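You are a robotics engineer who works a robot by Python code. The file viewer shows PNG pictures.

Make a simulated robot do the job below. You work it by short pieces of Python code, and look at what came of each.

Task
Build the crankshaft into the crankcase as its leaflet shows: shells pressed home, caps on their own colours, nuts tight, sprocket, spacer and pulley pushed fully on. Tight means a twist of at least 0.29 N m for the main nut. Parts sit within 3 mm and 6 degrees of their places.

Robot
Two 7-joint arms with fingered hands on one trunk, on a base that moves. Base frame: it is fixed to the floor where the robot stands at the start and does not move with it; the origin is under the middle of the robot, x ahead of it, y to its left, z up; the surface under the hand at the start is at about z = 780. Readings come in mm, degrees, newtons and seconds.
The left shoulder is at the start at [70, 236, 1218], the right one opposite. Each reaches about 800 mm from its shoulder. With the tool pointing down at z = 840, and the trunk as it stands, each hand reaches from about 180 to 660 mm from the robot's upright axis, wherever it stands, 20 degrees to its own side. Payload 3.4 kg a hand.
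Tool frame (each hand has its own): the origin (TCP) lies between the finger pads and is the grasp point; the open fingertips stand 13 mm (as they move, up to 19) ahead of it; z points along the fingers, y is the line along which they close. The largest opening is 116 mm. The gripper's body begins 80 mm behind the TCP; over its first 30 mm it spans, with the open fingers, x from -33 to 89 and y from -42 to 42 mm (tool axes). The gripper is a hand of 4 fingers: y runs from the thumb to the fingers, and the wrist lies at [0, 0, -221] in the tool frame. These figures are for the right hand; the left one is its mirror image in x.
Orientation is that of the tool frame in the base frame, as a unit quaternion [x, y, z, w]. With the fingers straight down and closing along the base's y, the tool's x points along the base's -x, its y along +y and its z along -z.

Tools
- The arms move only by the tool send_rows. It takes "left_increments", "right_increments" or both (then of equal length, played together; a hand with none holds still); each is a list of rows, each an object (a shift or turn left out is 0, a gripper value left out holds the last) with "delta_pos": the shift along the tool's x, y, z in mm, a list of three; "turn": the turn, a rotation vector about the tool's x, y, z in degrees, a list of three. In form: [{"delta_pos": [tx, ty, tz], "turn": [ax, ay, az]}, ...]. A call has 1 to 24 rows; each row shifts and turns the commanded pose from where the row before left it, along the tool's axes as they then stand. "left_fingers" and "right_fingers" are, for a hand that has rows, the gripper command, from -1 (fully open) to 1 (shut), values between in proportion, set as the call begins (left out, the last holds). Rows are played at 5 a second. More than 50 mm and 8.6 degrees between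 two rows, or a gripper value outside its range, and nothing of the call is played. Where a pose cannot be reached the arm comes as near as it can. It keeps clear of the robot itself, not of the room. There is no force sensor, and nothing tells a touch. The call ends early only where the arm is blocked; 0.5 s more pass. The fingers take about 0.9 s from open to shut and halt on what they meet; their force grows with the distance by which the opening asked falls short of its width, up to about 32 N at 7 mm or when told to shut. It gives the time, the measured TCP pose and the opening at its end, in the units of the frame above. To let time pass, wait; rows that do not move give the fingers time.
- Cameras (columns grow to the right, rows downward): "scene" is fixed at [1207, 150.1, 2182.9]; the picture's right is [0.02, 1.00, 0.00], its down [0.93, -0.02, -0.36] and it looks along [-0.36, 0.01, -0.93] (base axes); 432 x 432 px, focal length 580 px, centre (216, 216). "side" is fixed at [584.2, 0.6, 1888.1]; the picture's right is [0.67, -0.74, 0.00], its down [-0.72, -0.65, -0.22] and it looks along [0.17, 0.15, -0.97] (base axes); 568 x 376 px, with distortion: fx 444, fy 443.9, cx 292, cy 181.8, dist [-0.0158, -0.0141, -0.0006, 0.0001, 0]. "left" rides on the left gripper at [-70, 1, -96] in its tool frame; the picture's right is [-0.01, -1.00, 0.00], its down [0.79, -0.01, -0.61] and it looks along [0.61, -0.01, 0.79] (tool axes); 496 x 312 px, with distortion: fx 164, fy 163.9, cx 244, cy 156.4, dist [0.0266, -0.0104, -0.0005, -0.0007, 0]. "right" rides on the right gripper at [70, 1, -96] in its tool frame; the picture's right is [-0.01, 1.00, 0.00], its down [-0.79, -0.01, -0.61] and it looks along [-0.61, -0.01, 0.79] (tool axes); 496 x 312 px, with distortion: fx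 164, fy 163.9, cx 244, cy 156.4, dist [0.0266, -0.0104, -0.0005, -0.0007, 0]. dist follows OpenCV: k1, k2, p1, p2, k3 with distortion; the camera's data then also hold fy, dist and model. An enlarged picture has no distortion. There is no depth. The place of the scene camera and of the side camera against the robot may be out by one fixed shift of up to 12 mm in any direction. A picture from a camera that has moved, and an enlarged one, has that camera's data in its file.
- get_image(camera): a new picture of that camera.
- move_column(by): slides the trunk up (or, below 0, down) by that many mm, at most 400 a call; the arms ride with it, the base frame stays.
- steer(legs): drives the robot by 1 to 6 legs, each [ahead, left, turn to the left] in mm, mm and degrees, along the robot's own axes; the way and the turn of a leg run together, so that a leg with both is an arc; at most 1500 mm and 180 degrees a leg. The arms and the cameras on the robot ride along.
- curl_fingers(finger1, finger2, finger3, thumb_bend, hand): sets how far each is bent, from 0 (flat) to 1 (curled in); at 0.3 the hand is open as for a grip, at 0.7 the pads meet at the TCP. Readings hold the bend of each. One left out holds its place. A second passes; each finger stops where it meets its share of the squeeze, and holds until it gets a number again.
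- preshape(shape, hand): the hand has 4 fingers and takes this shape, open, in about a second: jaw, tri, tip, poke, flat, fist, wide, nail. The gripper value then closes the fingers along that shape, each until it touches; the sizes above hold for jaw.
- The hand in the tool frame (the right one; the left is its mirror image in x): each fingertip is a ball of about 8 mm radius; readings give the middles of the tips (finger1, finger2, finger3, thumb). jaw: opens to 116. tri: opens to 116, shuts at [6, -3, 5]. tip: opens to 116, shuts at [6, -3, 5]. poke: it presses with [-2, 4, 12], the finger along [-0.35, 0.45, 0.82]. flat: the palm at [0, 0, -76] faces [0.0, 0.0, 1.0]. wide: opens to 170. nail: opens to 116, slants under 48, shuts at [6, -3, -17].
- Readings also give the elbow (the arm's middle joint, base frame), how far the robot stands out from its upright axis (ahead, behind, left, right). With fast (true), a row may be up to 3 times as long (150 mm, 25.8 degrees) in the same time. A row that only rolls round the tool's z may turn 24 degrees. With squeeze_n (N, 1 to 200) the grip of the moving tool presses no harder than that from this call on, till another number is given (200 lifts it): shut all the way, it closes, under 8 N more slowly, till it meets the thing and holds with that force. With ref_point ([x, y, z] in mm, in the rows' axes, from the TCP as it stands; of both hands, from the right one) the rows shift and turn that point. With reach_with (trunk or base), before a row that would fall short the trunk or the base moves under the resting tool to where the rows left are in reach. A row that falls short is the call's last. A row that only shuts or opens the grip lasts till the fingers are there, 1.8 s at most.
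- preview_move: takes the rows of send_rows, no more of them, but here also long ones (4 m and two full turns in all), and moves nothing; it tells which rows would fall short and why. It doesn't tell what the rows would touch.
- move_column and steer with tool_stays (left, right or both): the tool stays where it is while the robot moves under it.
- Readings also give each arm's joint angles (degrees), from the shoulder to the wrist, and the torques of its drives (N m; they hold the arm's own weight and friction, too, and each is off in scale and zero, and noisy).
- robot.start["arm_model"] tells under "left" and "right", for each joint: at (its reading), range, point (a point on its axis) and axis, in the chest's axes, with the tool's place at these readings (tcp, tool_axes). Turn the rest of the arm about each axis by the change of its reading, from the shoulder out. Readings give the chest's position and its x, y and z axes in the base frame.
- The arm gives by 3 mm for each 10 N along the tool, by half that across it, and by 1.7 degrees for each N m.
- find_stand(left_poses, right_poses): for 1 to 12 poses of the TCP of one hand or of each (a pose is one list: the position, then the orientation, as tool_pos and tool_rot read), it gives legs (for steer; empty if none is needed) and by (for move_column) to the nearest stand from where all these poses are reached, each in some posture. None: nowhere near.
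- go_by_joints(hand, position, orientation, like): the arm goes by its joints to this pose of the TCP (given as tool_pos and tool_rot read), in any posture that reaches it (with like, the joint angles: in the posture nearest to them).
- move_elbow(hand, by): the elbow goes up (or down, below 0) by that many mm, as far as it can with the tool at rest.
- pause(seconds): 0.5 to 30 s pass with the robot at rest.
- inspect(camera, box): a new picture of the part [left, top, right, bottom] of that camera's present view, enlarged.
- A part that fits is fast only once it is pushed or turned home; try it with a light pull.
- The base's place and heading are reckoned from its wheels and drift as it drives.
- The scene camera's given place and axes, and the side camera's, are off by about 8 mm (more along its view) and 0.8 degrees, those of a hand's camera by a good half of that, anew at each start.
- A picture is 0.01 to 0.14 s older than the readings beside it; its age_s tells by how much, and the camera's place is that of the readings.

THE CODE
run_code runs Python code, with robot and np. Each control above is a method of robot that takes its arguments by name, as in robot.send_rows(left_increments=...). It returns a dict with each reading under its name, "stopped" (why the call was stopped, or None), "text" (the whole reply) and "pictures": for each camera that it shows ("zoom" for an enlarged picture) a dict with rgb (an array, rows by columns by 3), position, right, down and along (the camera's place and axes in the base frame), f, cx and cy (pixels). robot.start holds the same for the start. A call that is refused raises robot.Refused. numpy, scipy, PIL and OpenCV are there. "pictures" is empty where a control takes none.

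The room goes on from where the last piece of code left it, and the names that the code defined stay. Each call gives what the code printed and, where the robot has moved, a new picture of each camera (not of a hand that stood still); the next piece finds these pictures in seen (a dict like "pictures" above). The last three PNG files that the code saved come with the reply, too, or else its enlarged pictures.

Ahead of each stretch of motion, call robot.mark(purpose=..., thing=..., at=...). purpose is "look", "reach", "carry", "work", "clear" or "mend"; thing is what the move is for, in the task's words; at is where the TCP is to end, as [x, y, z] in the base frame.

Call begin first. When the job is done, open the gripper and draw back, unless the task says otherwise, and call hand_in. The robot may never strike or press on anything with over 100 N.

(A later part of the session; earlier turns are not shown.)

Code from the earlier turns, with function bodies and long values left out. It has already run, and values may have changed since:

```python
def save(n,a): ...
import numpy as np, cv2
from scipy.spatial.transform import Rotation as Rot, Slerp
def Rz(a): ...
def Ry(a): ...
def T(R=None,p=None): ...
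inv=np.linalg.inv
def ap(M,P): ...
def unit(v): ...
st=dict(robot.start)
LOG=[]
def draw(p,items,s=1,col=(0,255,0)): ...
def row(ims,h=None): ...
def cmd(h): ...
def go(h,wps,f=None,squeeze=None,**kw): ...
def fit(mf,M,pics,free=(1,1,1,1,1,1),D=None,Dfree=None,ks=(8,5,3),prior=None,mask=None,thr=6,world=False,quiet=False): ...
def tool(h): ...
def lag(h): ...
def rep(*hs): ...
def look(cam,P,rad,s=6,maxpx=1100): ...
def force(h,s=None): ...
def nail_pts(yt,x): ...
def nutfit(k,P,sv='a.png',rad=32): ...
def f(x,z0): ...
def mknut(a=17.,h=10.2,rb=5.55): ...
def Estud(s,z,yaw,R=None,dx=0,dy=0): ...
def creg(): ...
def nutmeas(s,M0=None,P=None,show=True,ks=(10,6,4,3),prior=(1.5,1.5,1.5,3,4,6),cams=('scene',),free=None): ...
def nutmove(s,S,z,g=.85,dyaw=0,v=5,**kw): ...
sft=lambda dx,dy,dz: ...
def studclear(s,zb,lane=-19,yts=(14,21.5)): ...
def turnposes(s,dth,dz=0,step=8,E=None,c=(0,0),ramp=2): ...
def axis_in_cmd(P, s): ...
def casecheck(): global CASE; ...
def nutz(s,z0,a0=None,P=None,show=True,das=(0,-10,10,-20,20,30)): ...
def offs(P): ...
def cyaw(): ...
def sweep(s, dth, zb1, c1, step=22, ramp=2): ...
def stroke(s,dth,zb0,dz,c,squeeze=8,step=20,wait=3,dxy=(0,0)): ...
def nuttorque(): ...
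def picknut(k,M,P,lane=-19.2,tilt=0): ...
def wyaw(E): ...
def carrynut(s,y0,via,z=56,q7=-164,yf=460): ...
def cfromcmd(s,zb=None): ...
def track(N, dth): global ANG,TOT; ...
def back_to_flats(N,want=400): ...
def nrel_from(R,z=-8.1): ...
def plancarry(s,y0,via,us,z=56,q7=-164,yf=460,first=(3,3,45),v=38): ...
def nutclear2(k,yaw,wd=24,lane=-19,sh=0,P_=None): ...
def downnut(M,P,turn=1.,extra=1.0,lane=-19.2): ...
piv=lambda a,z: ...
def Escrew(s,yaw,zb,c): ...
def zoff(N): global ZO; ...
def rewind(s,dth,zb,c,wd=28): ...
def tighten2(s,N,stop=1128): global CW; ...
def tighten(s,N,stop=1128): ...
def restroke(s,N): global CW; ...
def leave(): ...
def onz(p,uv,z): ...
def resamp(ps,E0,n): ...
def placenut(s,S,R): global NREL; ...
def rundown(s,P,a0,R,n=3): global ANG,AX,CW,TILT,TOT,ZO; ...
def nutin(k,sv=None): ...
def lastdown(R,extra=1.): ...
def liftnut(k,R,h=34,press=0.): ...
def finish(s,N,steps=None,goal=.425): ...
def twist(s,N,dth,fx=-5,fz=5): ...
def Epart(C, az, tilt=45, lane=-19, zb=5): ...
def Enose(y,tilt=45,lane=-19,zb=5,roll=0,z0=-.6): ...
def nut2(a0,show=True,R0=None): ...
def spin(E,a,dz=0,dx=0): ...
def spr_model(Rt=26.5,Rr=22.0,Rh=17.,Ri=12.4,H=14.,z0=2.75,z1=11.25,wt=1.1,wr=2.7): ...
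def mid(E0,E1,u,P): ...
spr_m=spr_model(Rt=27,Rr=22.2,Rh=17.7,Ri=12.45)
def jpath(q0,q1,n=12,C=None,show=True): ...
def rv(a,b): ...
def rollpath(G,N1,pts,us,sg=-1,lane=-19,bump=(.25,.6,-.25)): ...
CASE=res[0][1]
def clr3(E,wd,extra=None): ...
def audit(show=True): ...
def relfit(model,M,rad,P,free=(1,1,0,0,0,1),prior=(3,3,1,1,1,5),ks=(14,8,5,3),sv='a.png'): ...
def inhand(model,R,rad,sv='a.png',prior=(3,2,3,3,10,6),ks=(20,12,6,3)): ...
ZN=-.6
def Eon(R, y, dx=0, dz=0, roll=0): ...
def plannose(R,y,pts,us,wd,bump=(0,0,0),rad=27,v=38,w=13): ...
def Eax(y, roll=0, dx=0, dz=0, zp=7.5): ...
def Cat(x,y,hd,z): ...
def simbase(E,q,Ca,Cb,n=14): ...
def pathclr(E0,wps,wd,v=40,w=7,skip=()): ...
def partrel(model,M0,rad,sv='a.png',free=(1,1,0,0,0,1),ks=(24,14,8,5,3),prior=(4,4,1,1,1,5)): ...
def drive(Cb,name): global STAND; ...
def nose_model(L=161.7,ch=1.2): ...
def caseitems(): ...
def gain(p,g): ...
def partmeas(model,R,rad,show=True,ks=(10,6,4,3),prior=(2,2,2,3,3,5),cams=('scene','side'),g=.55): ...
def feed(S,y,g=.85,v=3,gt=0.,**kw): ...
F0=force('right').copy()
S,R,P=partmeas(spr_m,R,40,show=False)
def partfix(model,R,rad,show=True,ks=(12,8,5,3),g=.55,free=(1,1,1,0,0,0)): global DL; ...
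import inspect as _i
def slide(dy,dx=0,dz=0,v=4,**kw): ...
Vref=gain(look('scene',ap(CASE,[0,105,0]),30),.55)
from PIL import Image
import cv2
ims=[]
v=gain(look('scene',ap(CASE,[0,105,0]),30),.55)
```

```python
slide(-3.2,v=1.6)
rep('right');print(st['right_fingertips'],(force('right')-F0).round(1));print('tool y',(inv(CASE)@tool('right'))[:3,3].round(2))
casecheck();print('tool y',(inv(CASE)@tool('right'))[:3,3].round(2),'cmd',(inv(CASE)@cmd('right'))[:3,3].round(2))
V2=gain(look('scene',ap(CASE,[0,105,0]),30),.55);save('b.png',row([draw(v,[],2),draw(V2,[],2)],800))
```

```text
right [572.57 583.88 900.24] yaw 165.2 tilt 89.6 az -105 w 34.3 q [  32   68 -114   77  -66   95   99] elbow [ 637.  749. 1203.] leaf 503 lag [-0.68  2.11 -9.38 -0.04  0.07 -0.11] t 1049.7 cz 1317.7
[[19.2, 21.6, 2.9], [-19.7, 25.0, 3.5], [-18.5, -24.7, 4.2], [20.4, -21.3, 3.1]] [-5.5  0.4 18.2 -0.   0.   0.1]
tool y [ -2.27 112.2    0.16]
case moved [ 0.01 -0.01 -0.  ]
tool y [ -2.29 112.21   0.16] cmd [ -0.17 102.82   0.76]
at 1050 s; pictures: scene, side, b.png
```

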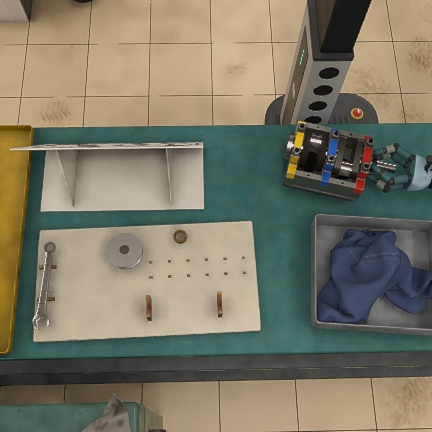

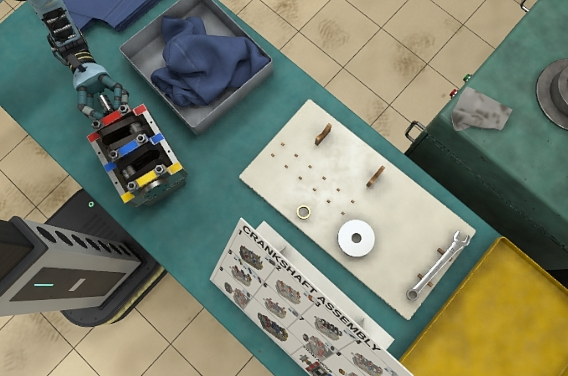

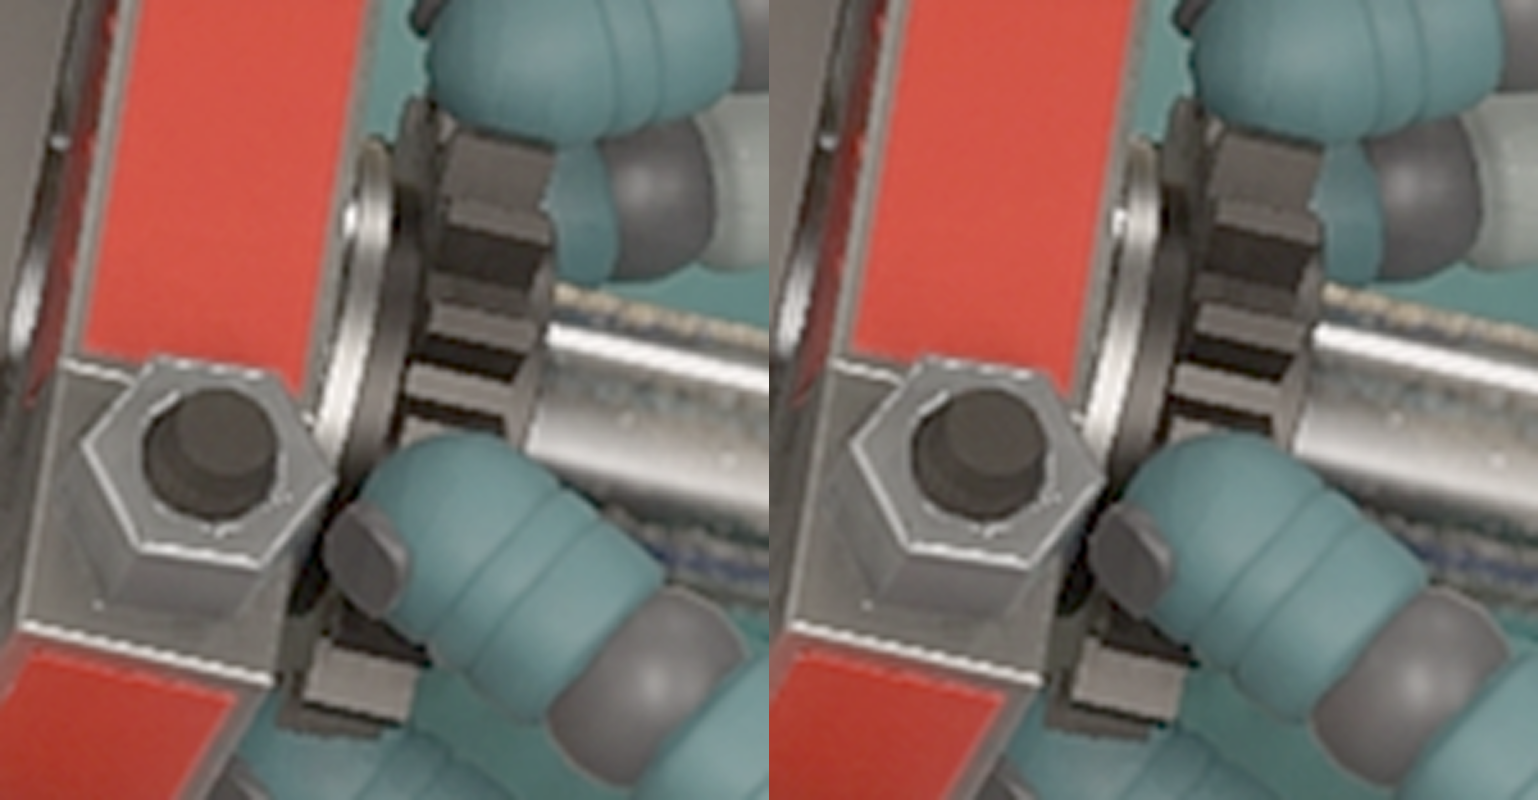

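```python
slide(13.0,v=2.6)
rep('right');print(st['right_fingertips'],(force('right')-F0).round(1));print('tool y',(inv(CASE)@tool('right'))[:3,3].round(2),'cmd',(inv(CASE)@cmd('right'))[:3,3].round(2))
v=gain(look('scene',ap(CASE,[0,105,0]),30),.55);save('b.png',row([draw(V2,[],2),draw(v,[],2)],800))
```

```text
right [573.63 587.79 900.61] yaw 165.1 tilt 89.6 az -105 w 34.4 q [  32   68 -114   76  -65   97   99] elbow [ 638.  748. 1203.] leaf 507 lag [-0.25  2.1  -0.44  0.01  0.01 -0.02] t 1051.5 cz 1316.7
[[18.3, 22.1, 4.4], [-19.7, 25.0, 3.5], [-18.5, -24.7, 4.2], [21.3, -20.1, 3.6]] [-3.5  1.2 -3.1  0.1  0.4  0.1]
tool y [ -2.27 116.26   0.52] cmd [ -0.17 115.82   0.76]
at 1051 s; pictures: scene, right, side, b.png
```

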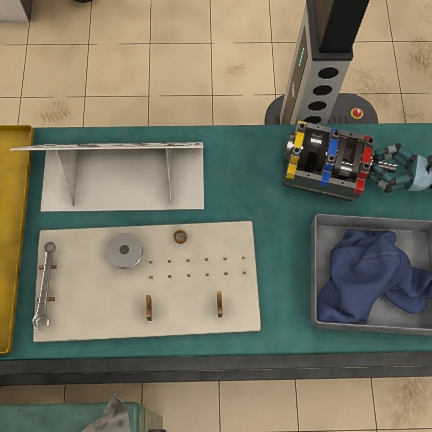

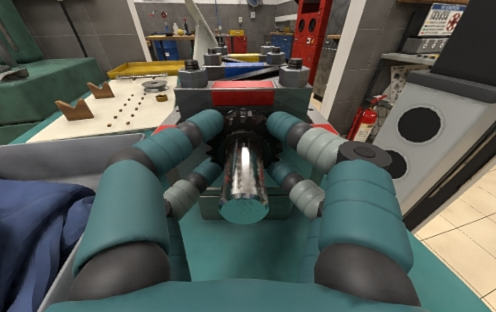

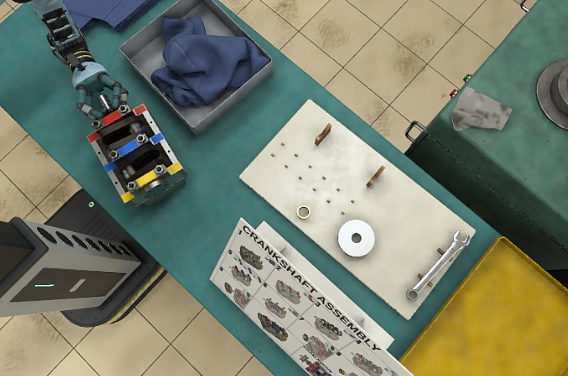

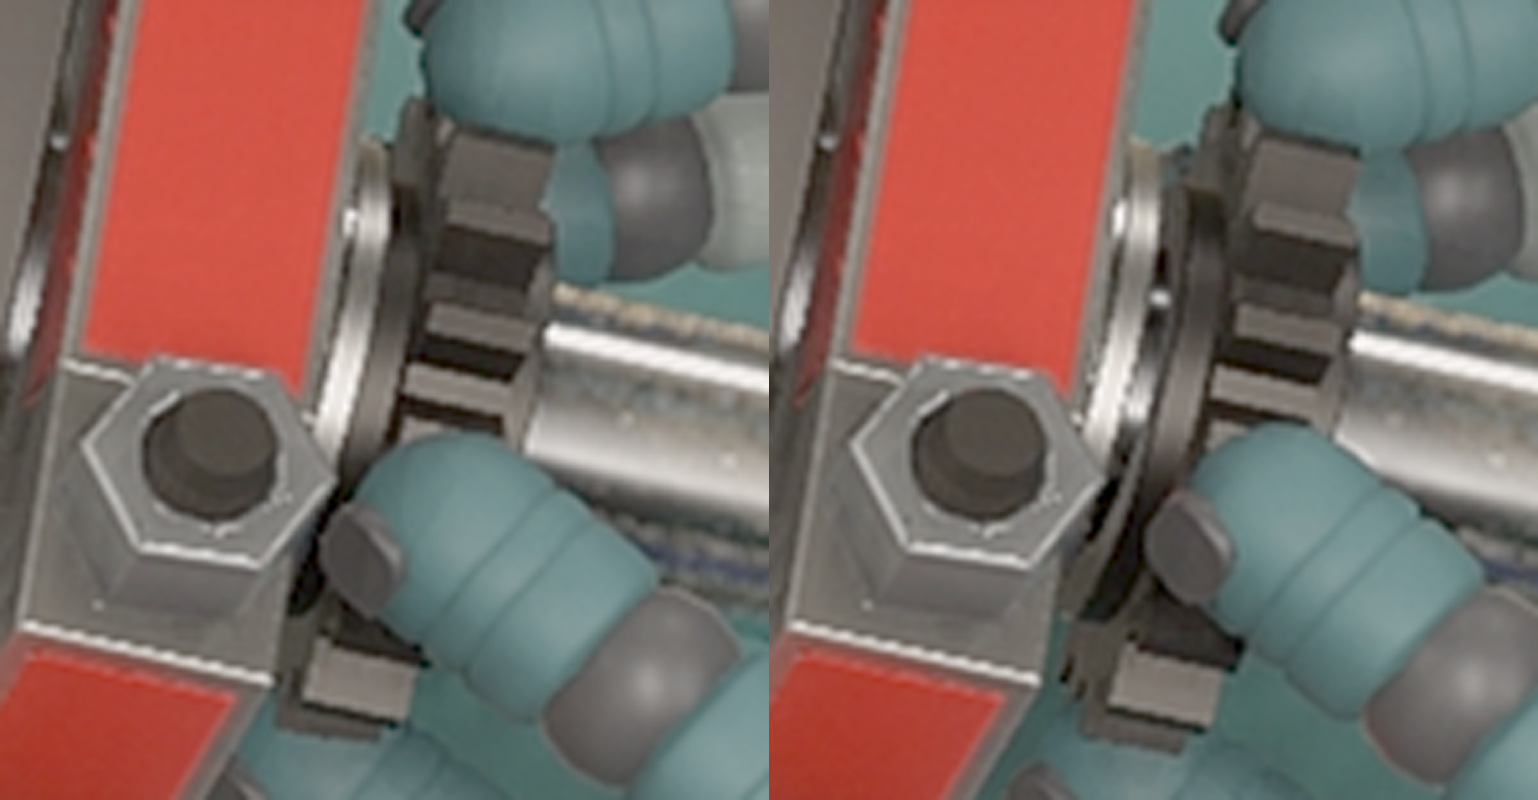

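```python
ims=[]
for cx,cy,hw in((308,366,13),(305,336,13)):
    r=robot.inspect(camera='side',box=[cx-hw*1.5,cy-hw*.75,cx+hw*1.5,min(cy+hw*.75,375.9)]);im=r['pictures']['zoom']['rgb'];print(im.shape)
    ims.append(cv2.resize(im,None,fx=2,fy=2,interpolation=cv2.INTER_CUBIC))
for n,im in zip('ab',ims): Image.fromarray(im).save(n+'.png')
q=look('right',ap(CASE,[0,125,0]),42);save('c.png',row([draw(gain(q,.6),[],2)],900))
```

```text
(377, 568, 3)
(377, 568, 3)
at 1051 s; pictures: a.png, b.png, c.png
```

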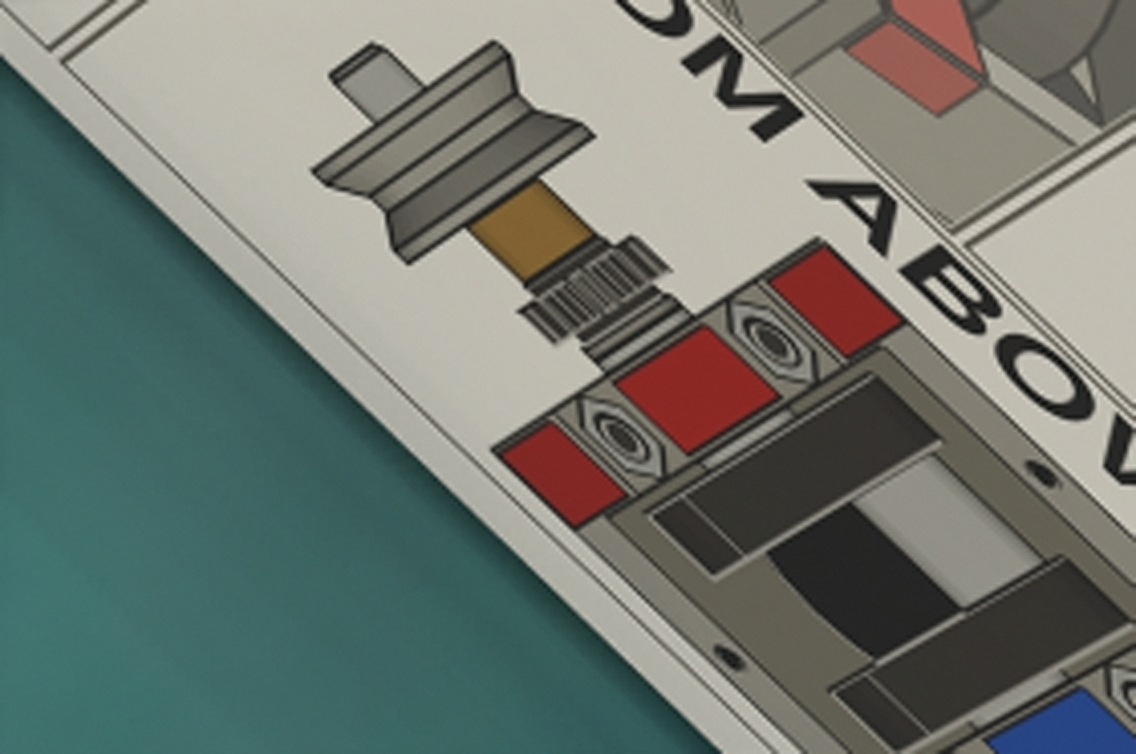

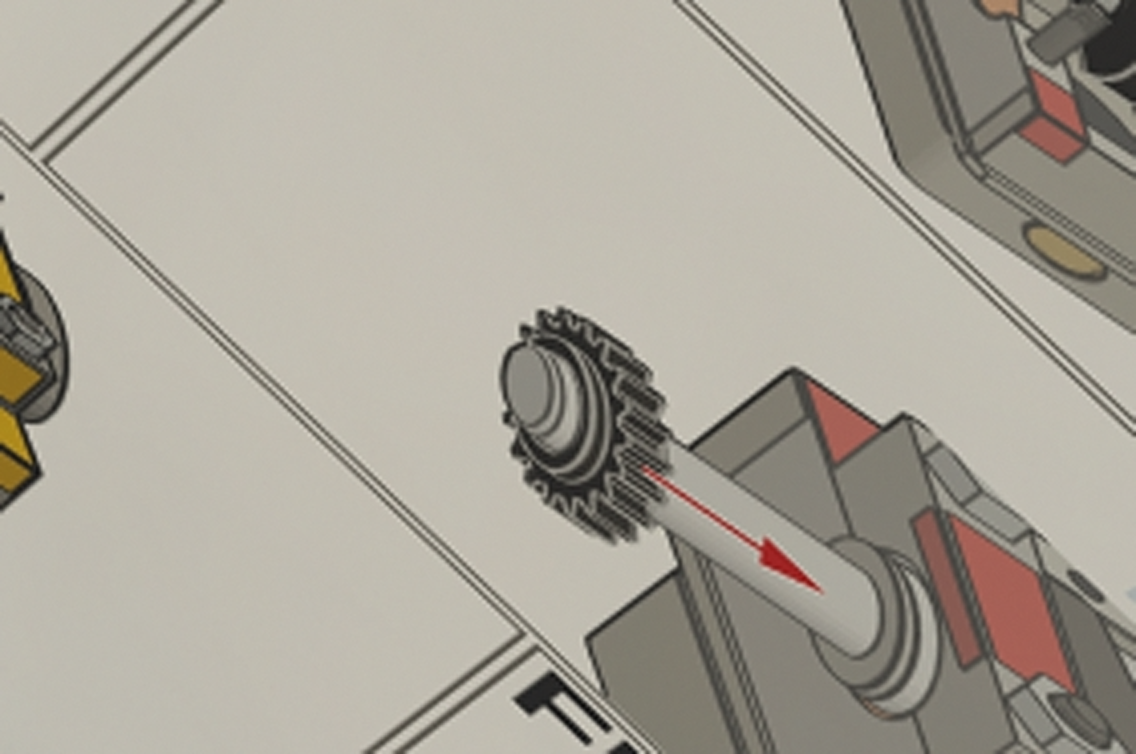

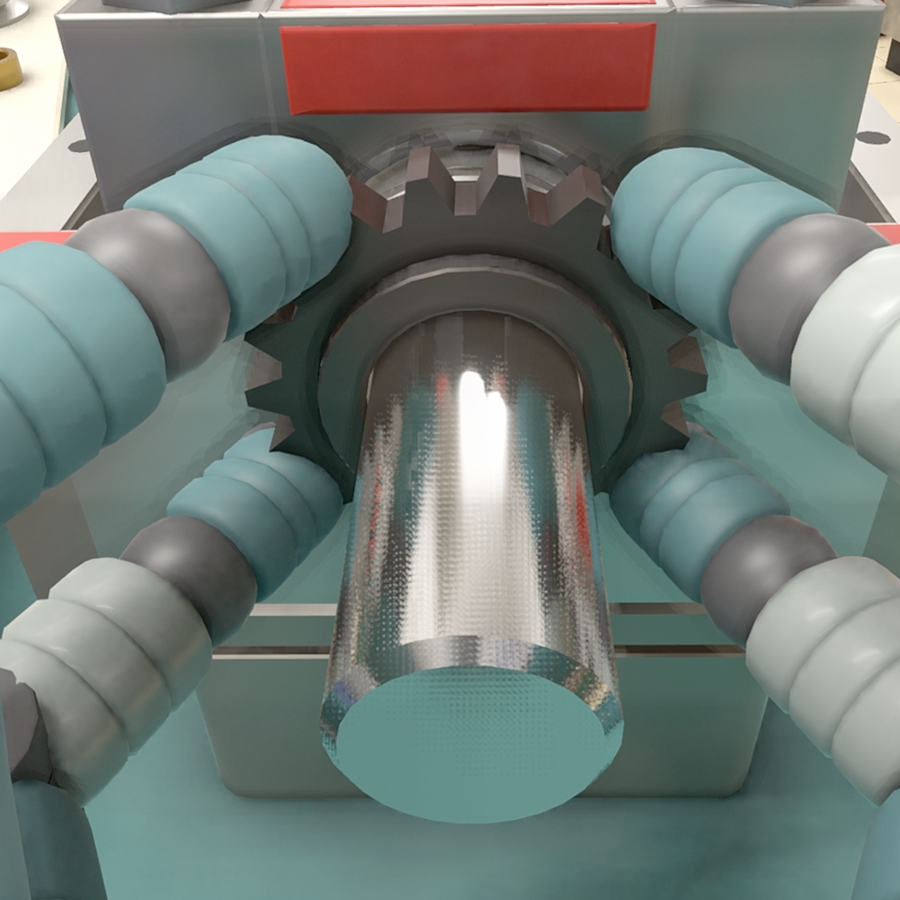

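```python
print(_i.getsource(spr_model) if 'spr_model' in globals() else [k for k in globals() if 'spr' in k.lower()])
acc=[]
for k in range(3):
    r=robot.inspect(camera='side',box=[308-19.5,366-9.75,308+19.5,375.75]);acc.append(r['pictures']['zoom']['rgb'].astype(float).mean(2))
im=np.mean(acc,0)
# affine rectification: across axis from the pulley's rim, along axis from the nose
ac=unit(np.array([595-407,135-262.]));al=unit(np.array([593-355,288-60.]));c=np.array([594,289.])/2
wpx=np.linalg.norm([595-407,135-262.])/2/88
u,w=np.meshgrid(np.arange(-48,48,.1),np.arange(-45,22,.1))
P=c+u[...,None]*wpx*ac+w[...,None]*al*(np.linalg.norm([593-355,288-60.])/2/54.5)
rect=cv2.remap(im.astype(np.float32),P[...,0].astype(np.float32),P[...,1].astype(np.float32),cv2.INTER_CUBIC)
pr=rect[425:475].mean(0)
img=np.clip(rect*1.4,0,255).astype(np.uint8);pl_=np.full((300,img.shape[1]),255,np.uint8)
for i in range(len(pr)-1): cv2.line(pl_,(i,int(299-pr[i]*1.7)),(i+1,int(299-pr[i+1]*1.7)),0)
Image.fromarray(np.r_[img,pl_]).save('a.png')
from scipy.signal import find_peaks
print('dark',u[0][find_peaks(-pr,prominence=4)[0]].round(1));print('light',u[0][find_peaks(pr,prominence=4)[0]].round(1))
```

```text
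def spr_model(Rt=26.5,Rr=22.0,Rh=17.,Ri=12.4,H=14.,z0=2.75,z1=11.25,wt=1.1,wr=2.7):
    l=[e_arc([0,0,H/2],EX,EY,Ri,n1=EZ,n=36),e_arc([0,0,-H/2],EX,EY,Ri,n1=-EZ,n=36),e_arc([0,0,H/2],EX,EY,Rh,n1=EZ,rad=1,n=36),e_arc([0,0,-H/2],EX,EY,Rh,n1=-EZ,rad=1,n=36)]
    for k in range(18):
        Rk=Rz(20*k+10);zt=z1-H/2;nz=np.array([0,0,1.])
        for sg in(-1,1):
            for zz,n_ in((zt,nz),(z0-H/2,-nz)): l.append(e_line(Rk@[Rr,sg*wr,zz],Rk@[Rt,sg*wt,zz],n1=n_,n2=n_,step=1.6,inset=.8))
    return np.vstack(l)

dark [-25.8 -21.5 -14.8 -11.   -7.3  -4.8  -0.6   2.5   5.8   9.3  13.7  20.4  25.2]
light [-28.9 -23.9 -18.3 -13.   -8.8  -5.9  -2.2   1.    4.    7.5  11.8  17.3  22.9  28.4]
at 1051 s; pictures: a.png
```

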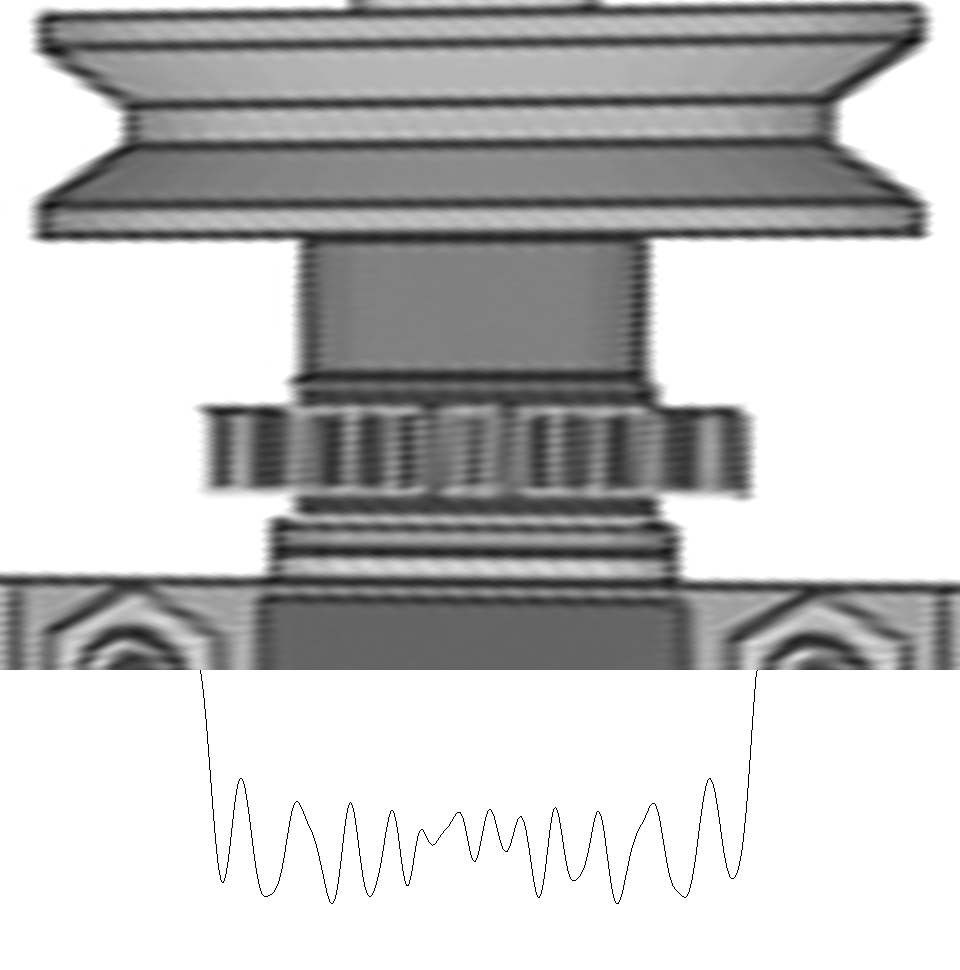

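```python
print(st["right joints allow a turn about the tool's z of"])
def about_nose(deg): 
    So=CASE@T(None,[0,0,ZN]);return So@T(Ry(deg))@inv(So)
c0=cmd('right');print('tool z in case',(inv(CASE)@c0)[:3,2].round(2))
# tool z = -case y, so -8 deg about tool z is +8 about case y; pivot on the tool's commanded place of the bore
piv=T(None,R[:3,3]);c1=c0@piv@T(Rz(-8))@inv(piv)
c1=T(None,CASE[:3,1]*-1.5)@c1;c2=T(None,CASE[:3,1]*-9.5)@c1
go('right',[(c1,3,3),(c2,2.5,3)],sm=.7)
rep('right');print(st['right_fingertips'],(force('right')-F0).round(1));print('tool y',(inv(CASE)@tool('right'))[:3,3].round(2),'cmd',(inv(CASE)@cmd('right'))[:3,3].round(2))
casecheck()
v=gain(look('scene',ap(CASE,[0,105,0]),30),.55);save('b.png',row([draw(V2,[],2),draw(v,[],2)],800))
q=look('right',ap(CASE,[0,125,0]),42);save('c.png',row([draw(gain(q,.6),[],2)],900))
```

```text
[70.0, -270.0]
tool z in case [ 0.   -1.   -0.01]
right [574.05 584.19 900.16] yaw 172.8 tilt 89.6 az -105 w 34.4 q [  31   68 -113   77  -66   96   91] elbow [ 637.  745. 1205.] leaf 503 lag [-0.89  0.72 -8.06 -0.17 -0.01  0.09] t 1053.3 cz 1317.7
[[19.0, 22.1, 2.3], [-19.7, 25.0, 3.5], [-18.5, -24.7, 4.2], [21.3, -20.1, 3.6]] [-5.7  0.4 13.2 -0.1  0.4 -0. ]
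tool y [ -0.94 112.89   0.07] cmd [ -0.09 104.82   0.78]
case moved [-0.   -0.01 -0.  ]
at 1053 s; pictures: scene, right, side, b.png, c.png
```

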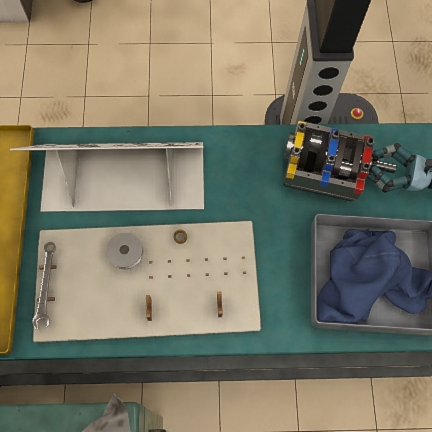

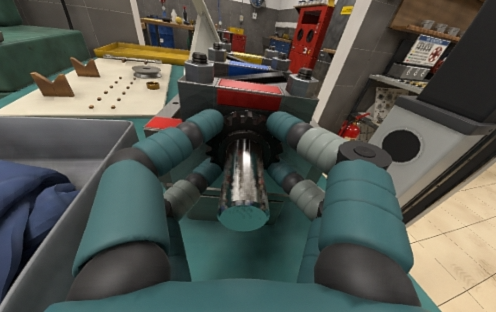

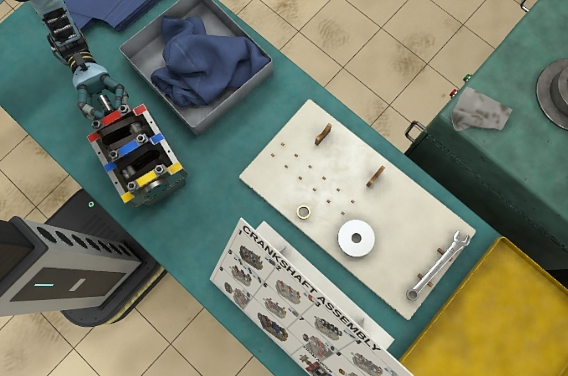

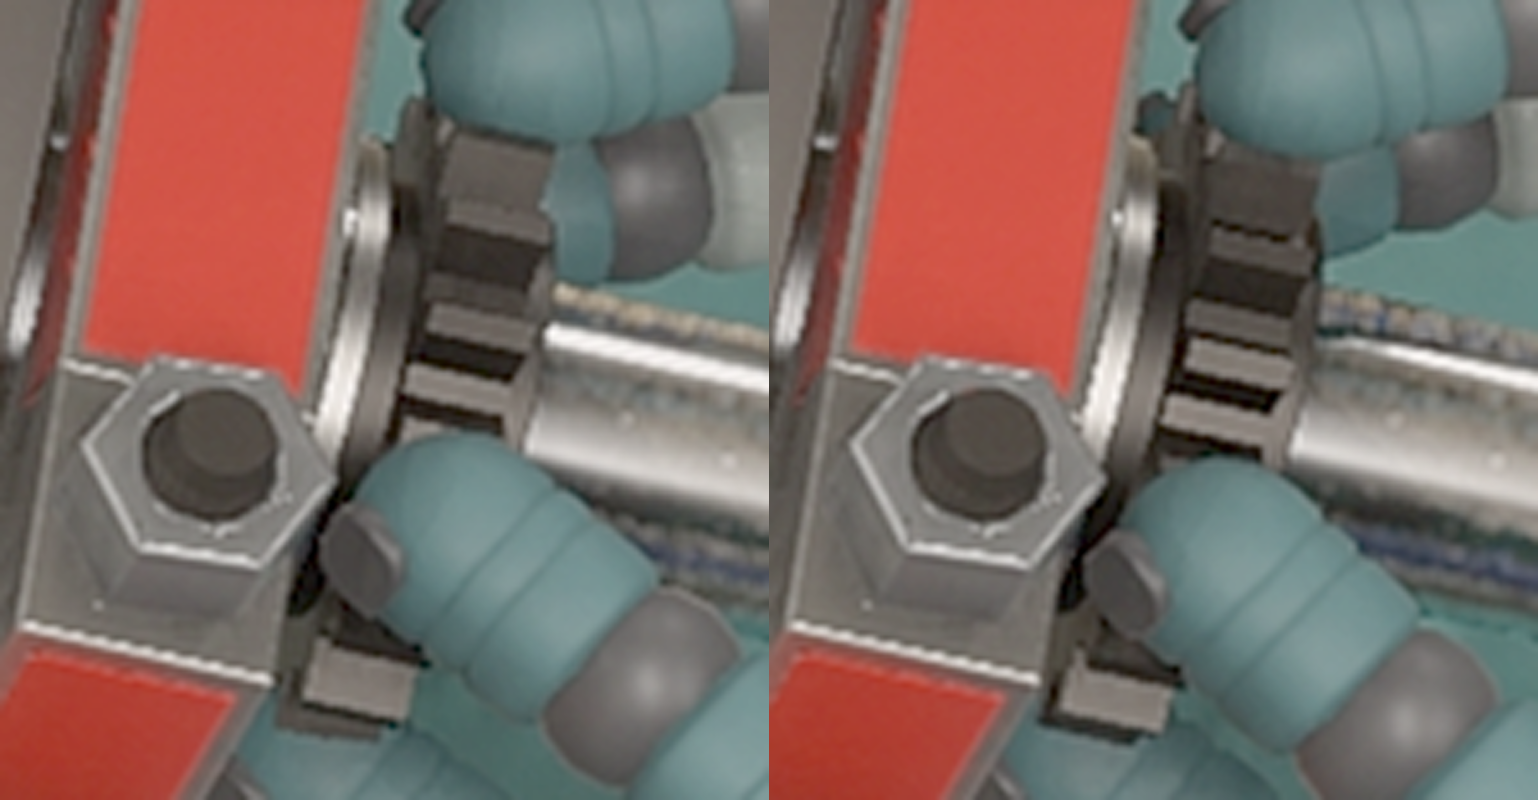

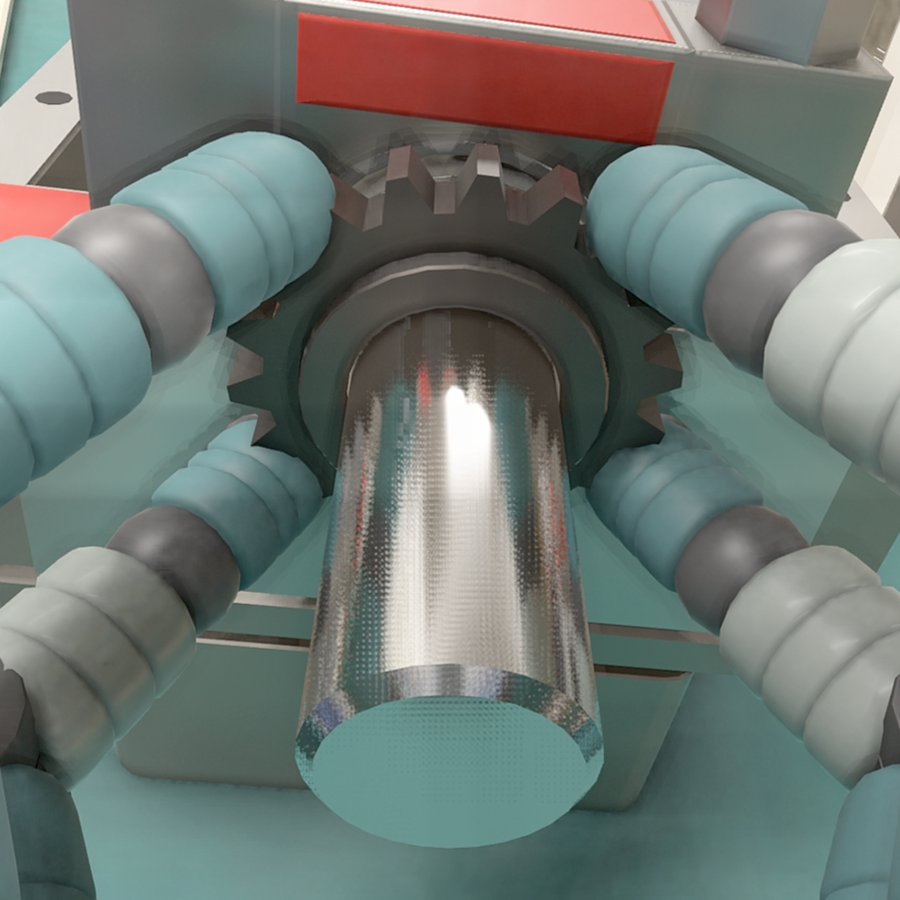

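```python
K=audit(True)
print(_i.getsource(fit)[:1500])
```

```text
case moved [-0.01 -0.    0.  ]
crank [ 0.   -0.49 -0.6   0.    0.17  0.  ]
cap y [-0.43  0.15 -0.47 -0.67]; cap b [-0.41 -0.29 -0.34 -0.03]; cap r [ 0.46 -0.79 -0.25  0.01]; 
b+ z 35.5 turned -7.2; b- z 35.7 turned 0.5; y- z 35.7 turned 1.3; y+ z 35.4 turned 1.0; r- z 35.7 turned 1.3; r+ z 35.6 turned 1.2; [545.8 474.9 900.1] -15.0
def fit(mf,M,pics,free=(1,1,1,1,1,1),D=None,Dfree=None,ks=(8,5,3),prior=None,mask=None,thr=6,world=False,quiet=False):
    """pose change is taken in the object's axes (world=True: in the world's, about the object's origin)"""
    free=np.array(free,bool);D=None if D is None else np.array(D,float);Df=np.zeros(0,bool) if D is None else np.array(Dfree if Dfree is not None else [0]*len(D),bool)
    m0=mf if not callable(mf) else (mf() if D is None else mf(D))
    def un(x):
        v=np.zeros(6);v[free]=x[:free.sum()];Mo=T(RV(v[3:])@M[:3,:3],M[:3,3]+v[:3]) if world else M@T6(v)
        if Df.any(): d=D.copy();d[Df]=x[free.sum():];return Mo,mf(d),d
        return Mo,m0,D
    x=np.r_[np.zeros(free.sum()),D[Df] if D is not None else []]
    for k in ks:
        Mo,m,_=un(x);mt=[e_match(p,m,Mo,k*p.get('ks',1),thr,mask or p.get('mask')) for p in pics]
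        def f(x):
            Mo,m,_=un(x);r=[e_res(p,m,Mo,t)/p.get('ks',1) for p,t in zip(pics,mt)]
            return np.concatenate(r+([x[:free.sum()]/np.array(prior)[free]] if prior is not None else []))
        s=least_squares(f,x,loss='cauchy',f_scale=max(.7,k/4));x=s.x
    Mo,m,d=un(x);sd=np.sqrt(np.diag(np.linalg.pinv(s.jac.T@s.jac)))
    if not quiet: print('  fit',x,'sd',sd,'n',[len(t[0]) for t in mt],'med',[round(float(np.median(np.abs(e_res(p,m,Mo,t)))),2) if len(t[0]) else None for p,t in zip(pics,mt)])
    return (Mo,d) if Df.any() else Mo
at 1053 s; pictures: a.png, b.png
```

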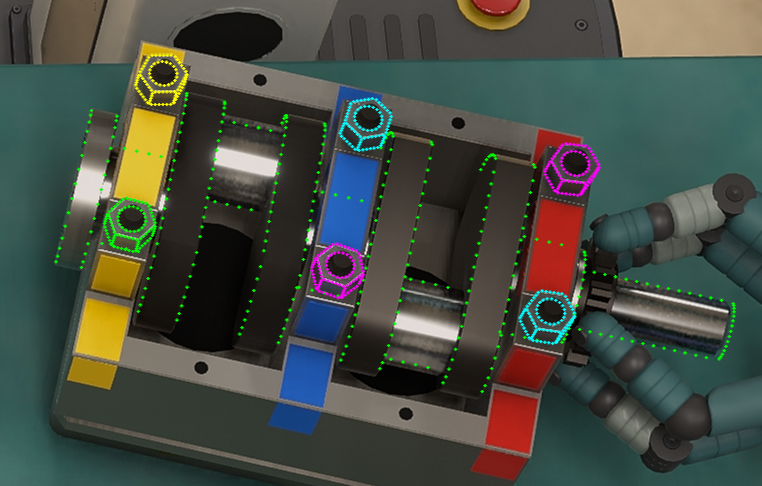

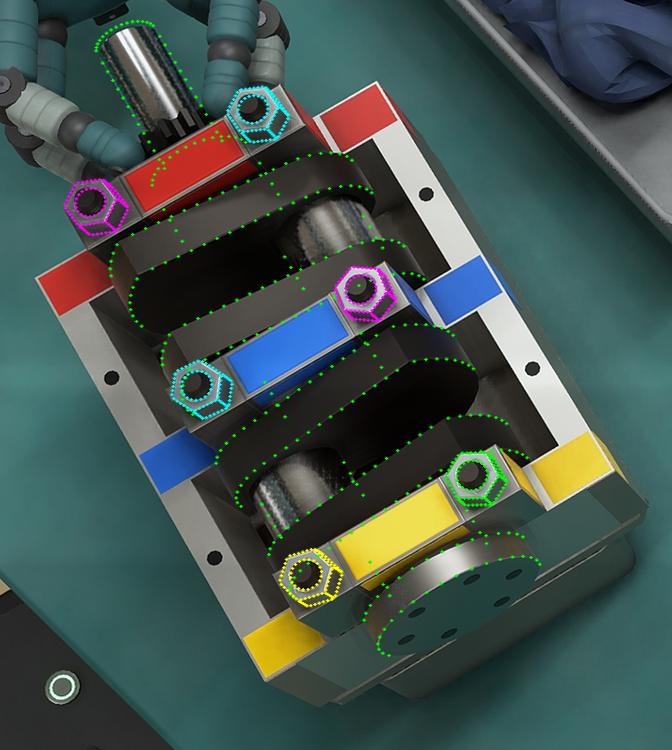

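```python
V3=gain(look('scene',ap(CASE,[0,105,0]),30),.55)
slide(10.6,v=2.6)
rep('right');print(st['right_fingertips'],(force('right')-F0).round(1));print('tool y',(inv(CASE)@tool('right'))[:3,3].round(2),'cmd',(inv(CASE)@cmd('right'))[:3,3].round(2))
v=gain(look('scene',ap(CASE,[0,105,0]),30),.55);save('b.png',row([draw(V3,[],2),draw(v,[],2)],800))
```

```text
right [574.25 586.4  899.95] yaw 172.7 tilt 89.6 az -105 w 34.4 q [  32   68 -113   76  -66   97   91] elbow [ 639.  744. 1204.] leaf 506 lag [-1.08  1.09  0.35 -0.17  0.01  0.22] t 1054.8 cz 1316.7
[[19.4, 22.5, 3.8], [-19.7, 25.0, 3.5], [-18.5, -24.7, 4.2], [21.3, -20.1, 3.6]] [-2.3 -0.2 -2.5 -0.   0.3  0. ]
tool y [ -1.31 115.09  -0.13] cmd [ -0.08 115.43   0.78]
at 1055 s; pictures: scene, side, b.png
```

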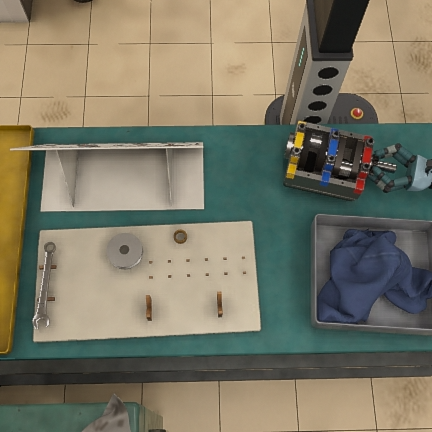

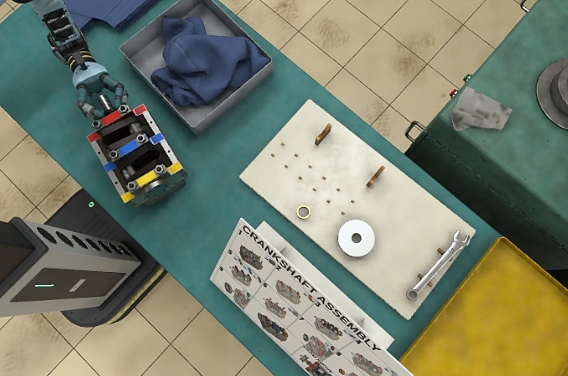

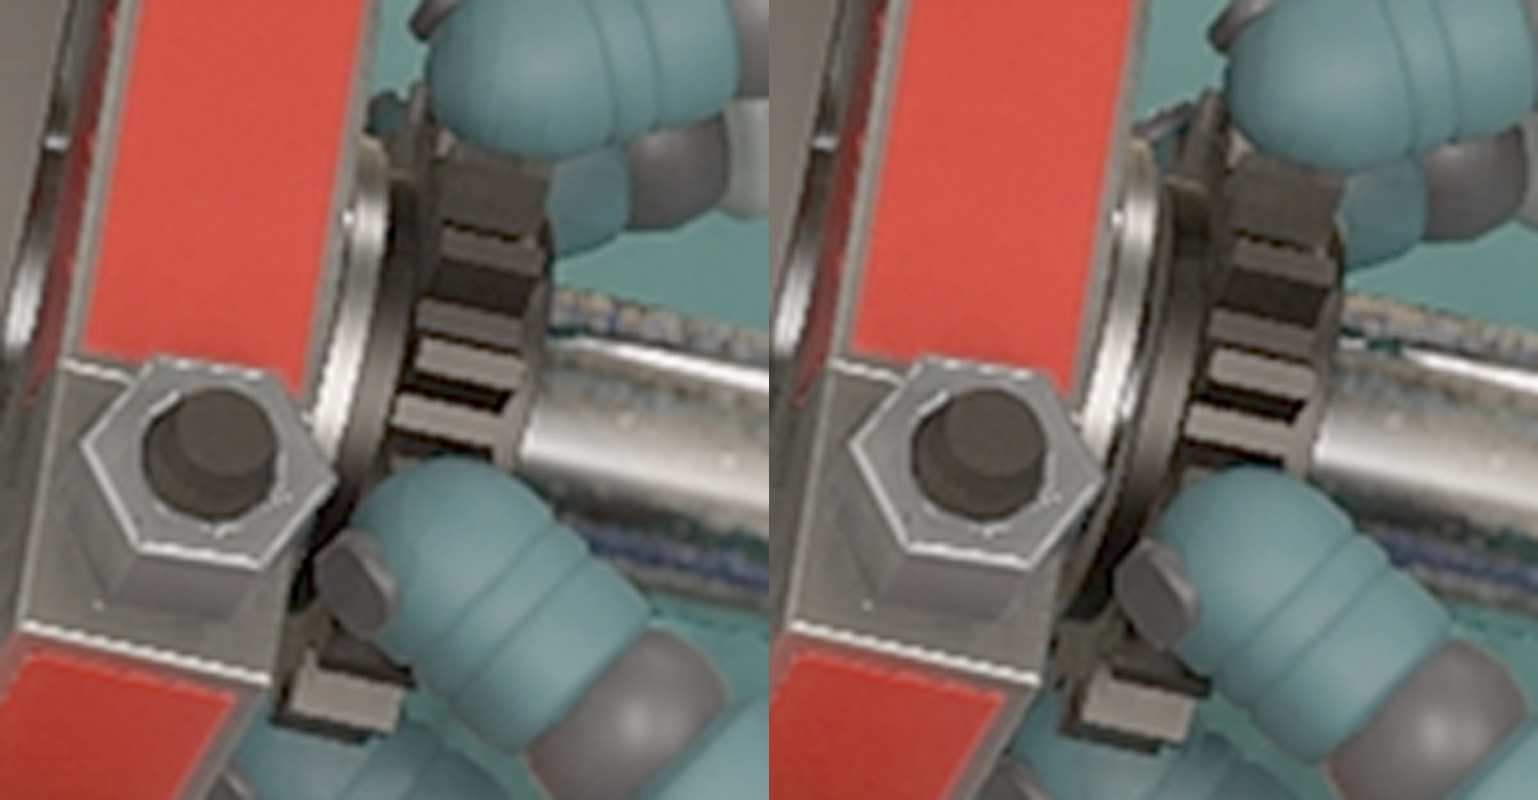

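```python
slide(63,dz=-.3,v=7)
R=R.copy();S=partfix(spr_m,R,40);rep('right');print(st['right_fingertips']);print('tool y',(inv(CASE)@tool('right'))[:3,3].round(2),'cmd',(inv(CASE)@cmd('right'))[:3,3].round(2))
```

```text
part vs nose [ -0.65 172.73  -1.7 ] axis x,z deg [-0.4  0.2] [251, 251, 144] F [ 0.4  0.2 -1.8 -0.1  0.   0.1] | seen-read [ 1.7 -0.2 -1. ] lag [-1.5  2.2  0.1]
right [589.47 647.82 899.43] yaw 172.9 tilt 89.6 az -105 w 34.4 q [  36   63 -111   66  -65  106   88] elbow [ 623.  768. 1190.] leaf 567 lag [-1.46  2.2   0.08 -0.11  0.02  0.1 ] t 1057.5 cz 1316.6
[[19.4, 22.5, 3.8], [-19.7, 25.0, 3.5], [-18.5, -24.7, 4.2], [21.3, -20.1, 3.6]]
tool y [ -2.47 178.35  -0.66] cmd [ -0.08 178.43   0.48]
at 1057 s; pictures: scene, right, side, a.png
```

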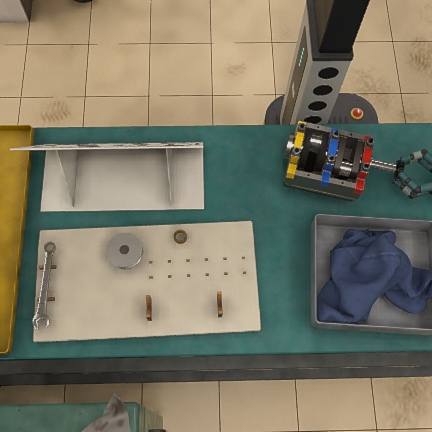

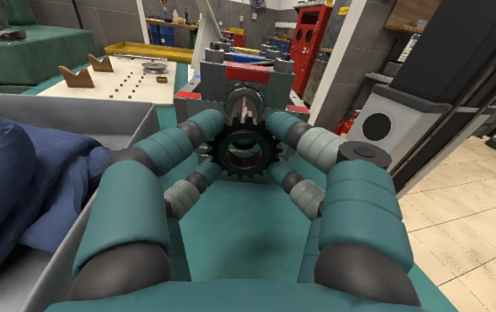

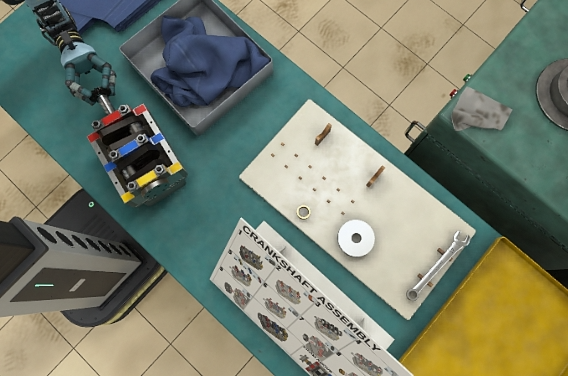

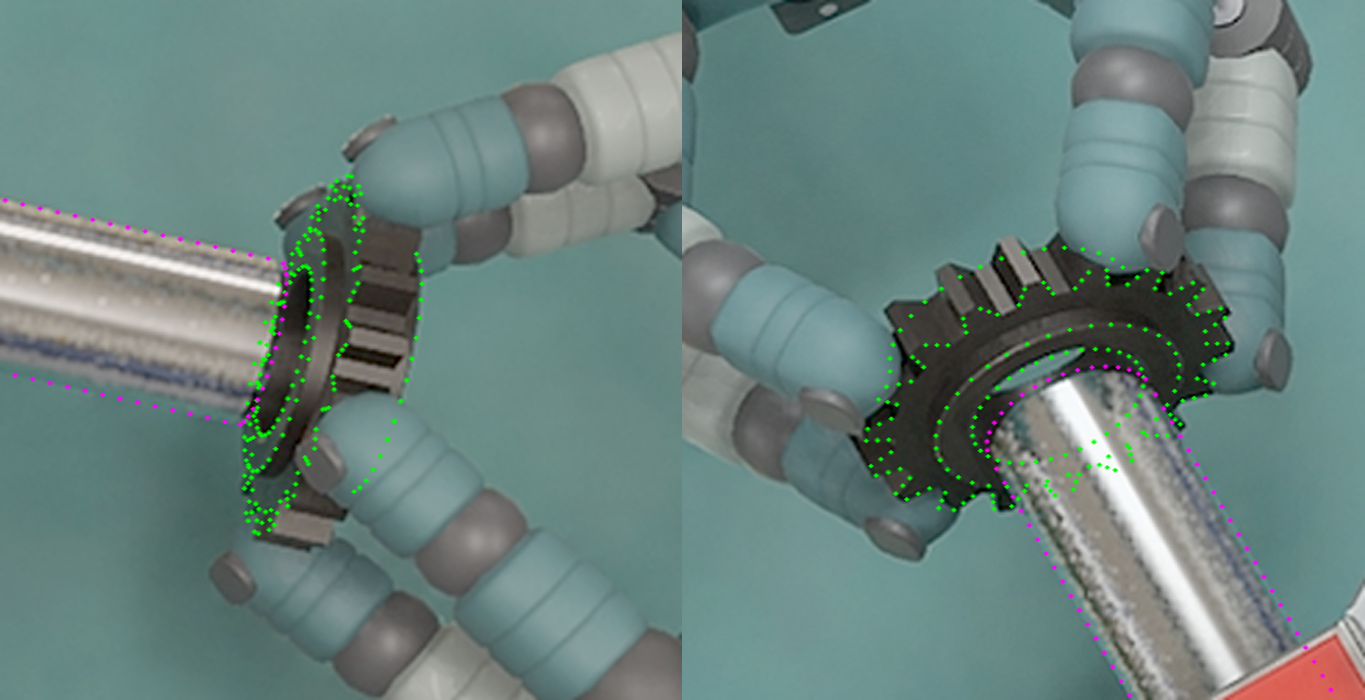

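```python
def cy(): return (inv(CASE)@tool('right'))[:3,3].round(2),(inv(CASE)@cmd('right'))[:3,3].round(2)
c0=cmd('right');sh=lambda dx,dy,dz:T(None,CASE[:3,:3]@np.array([dx,dy,dz],float))
go('right',[(sh(.5,-2,1.1)@c0,2,3),(sh(.5,-14,1.1)@c0,2.5,3)],sm=.7)
lg=np.array(lag('right'))[:3];print(lg,(force('right')-F0).round(1),cy())
if lg[2]>-1.5:
    c0=cmd('right');go('right',[(sh(-.3,-47,-.6)@c0,6,3),(sh(-.3,-59.5,-.8)@c0,2.2,3)],sm=.7)
    rep('right');print(st['right_fingertips'],(force('right')-F0).round(1),cy());casecheck()
    V4=gain(look('scene',ap(CASE,[0,105,0]),30),.55);save('b.png',row([draw(V3,[],2),draw(V4,[],2)],800))
```

```text
[-0.76  0.75  0.07] [-0.   0.5 -0.6 -0.  -0.   0.1] (array([ -0.43, 164.36,   0.93]), array([  0.42, 164.43,   1.58]))
right [573.55 583.75 900.  ] yaw 173.0 tilt 89.6 az -105 w 34.4 q [  30   68 -112   77  -66   96   91] elbow [ 640.  742. 1203.] leaf 503 lag [-1.11  1.27 -7.41 -0.12 -0.01  0.04] t 1062.4 cz 1317.9
[[19.4, 22.5, 3.8], [-19.7, 25.0, 3.5], [-18.5, -24.7, 4.2], [21.3, -20.1, 3.6]] [-3.7  0.  13.1  0.2 -0.1  0. ] (array([ -1.31, 112.34,  -0.09]), array([  0.12, 104.93,   0.78]))
case moved [ 0. -0.  0.]
at 1062 s; pictures: scene, right, side, b.png
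```

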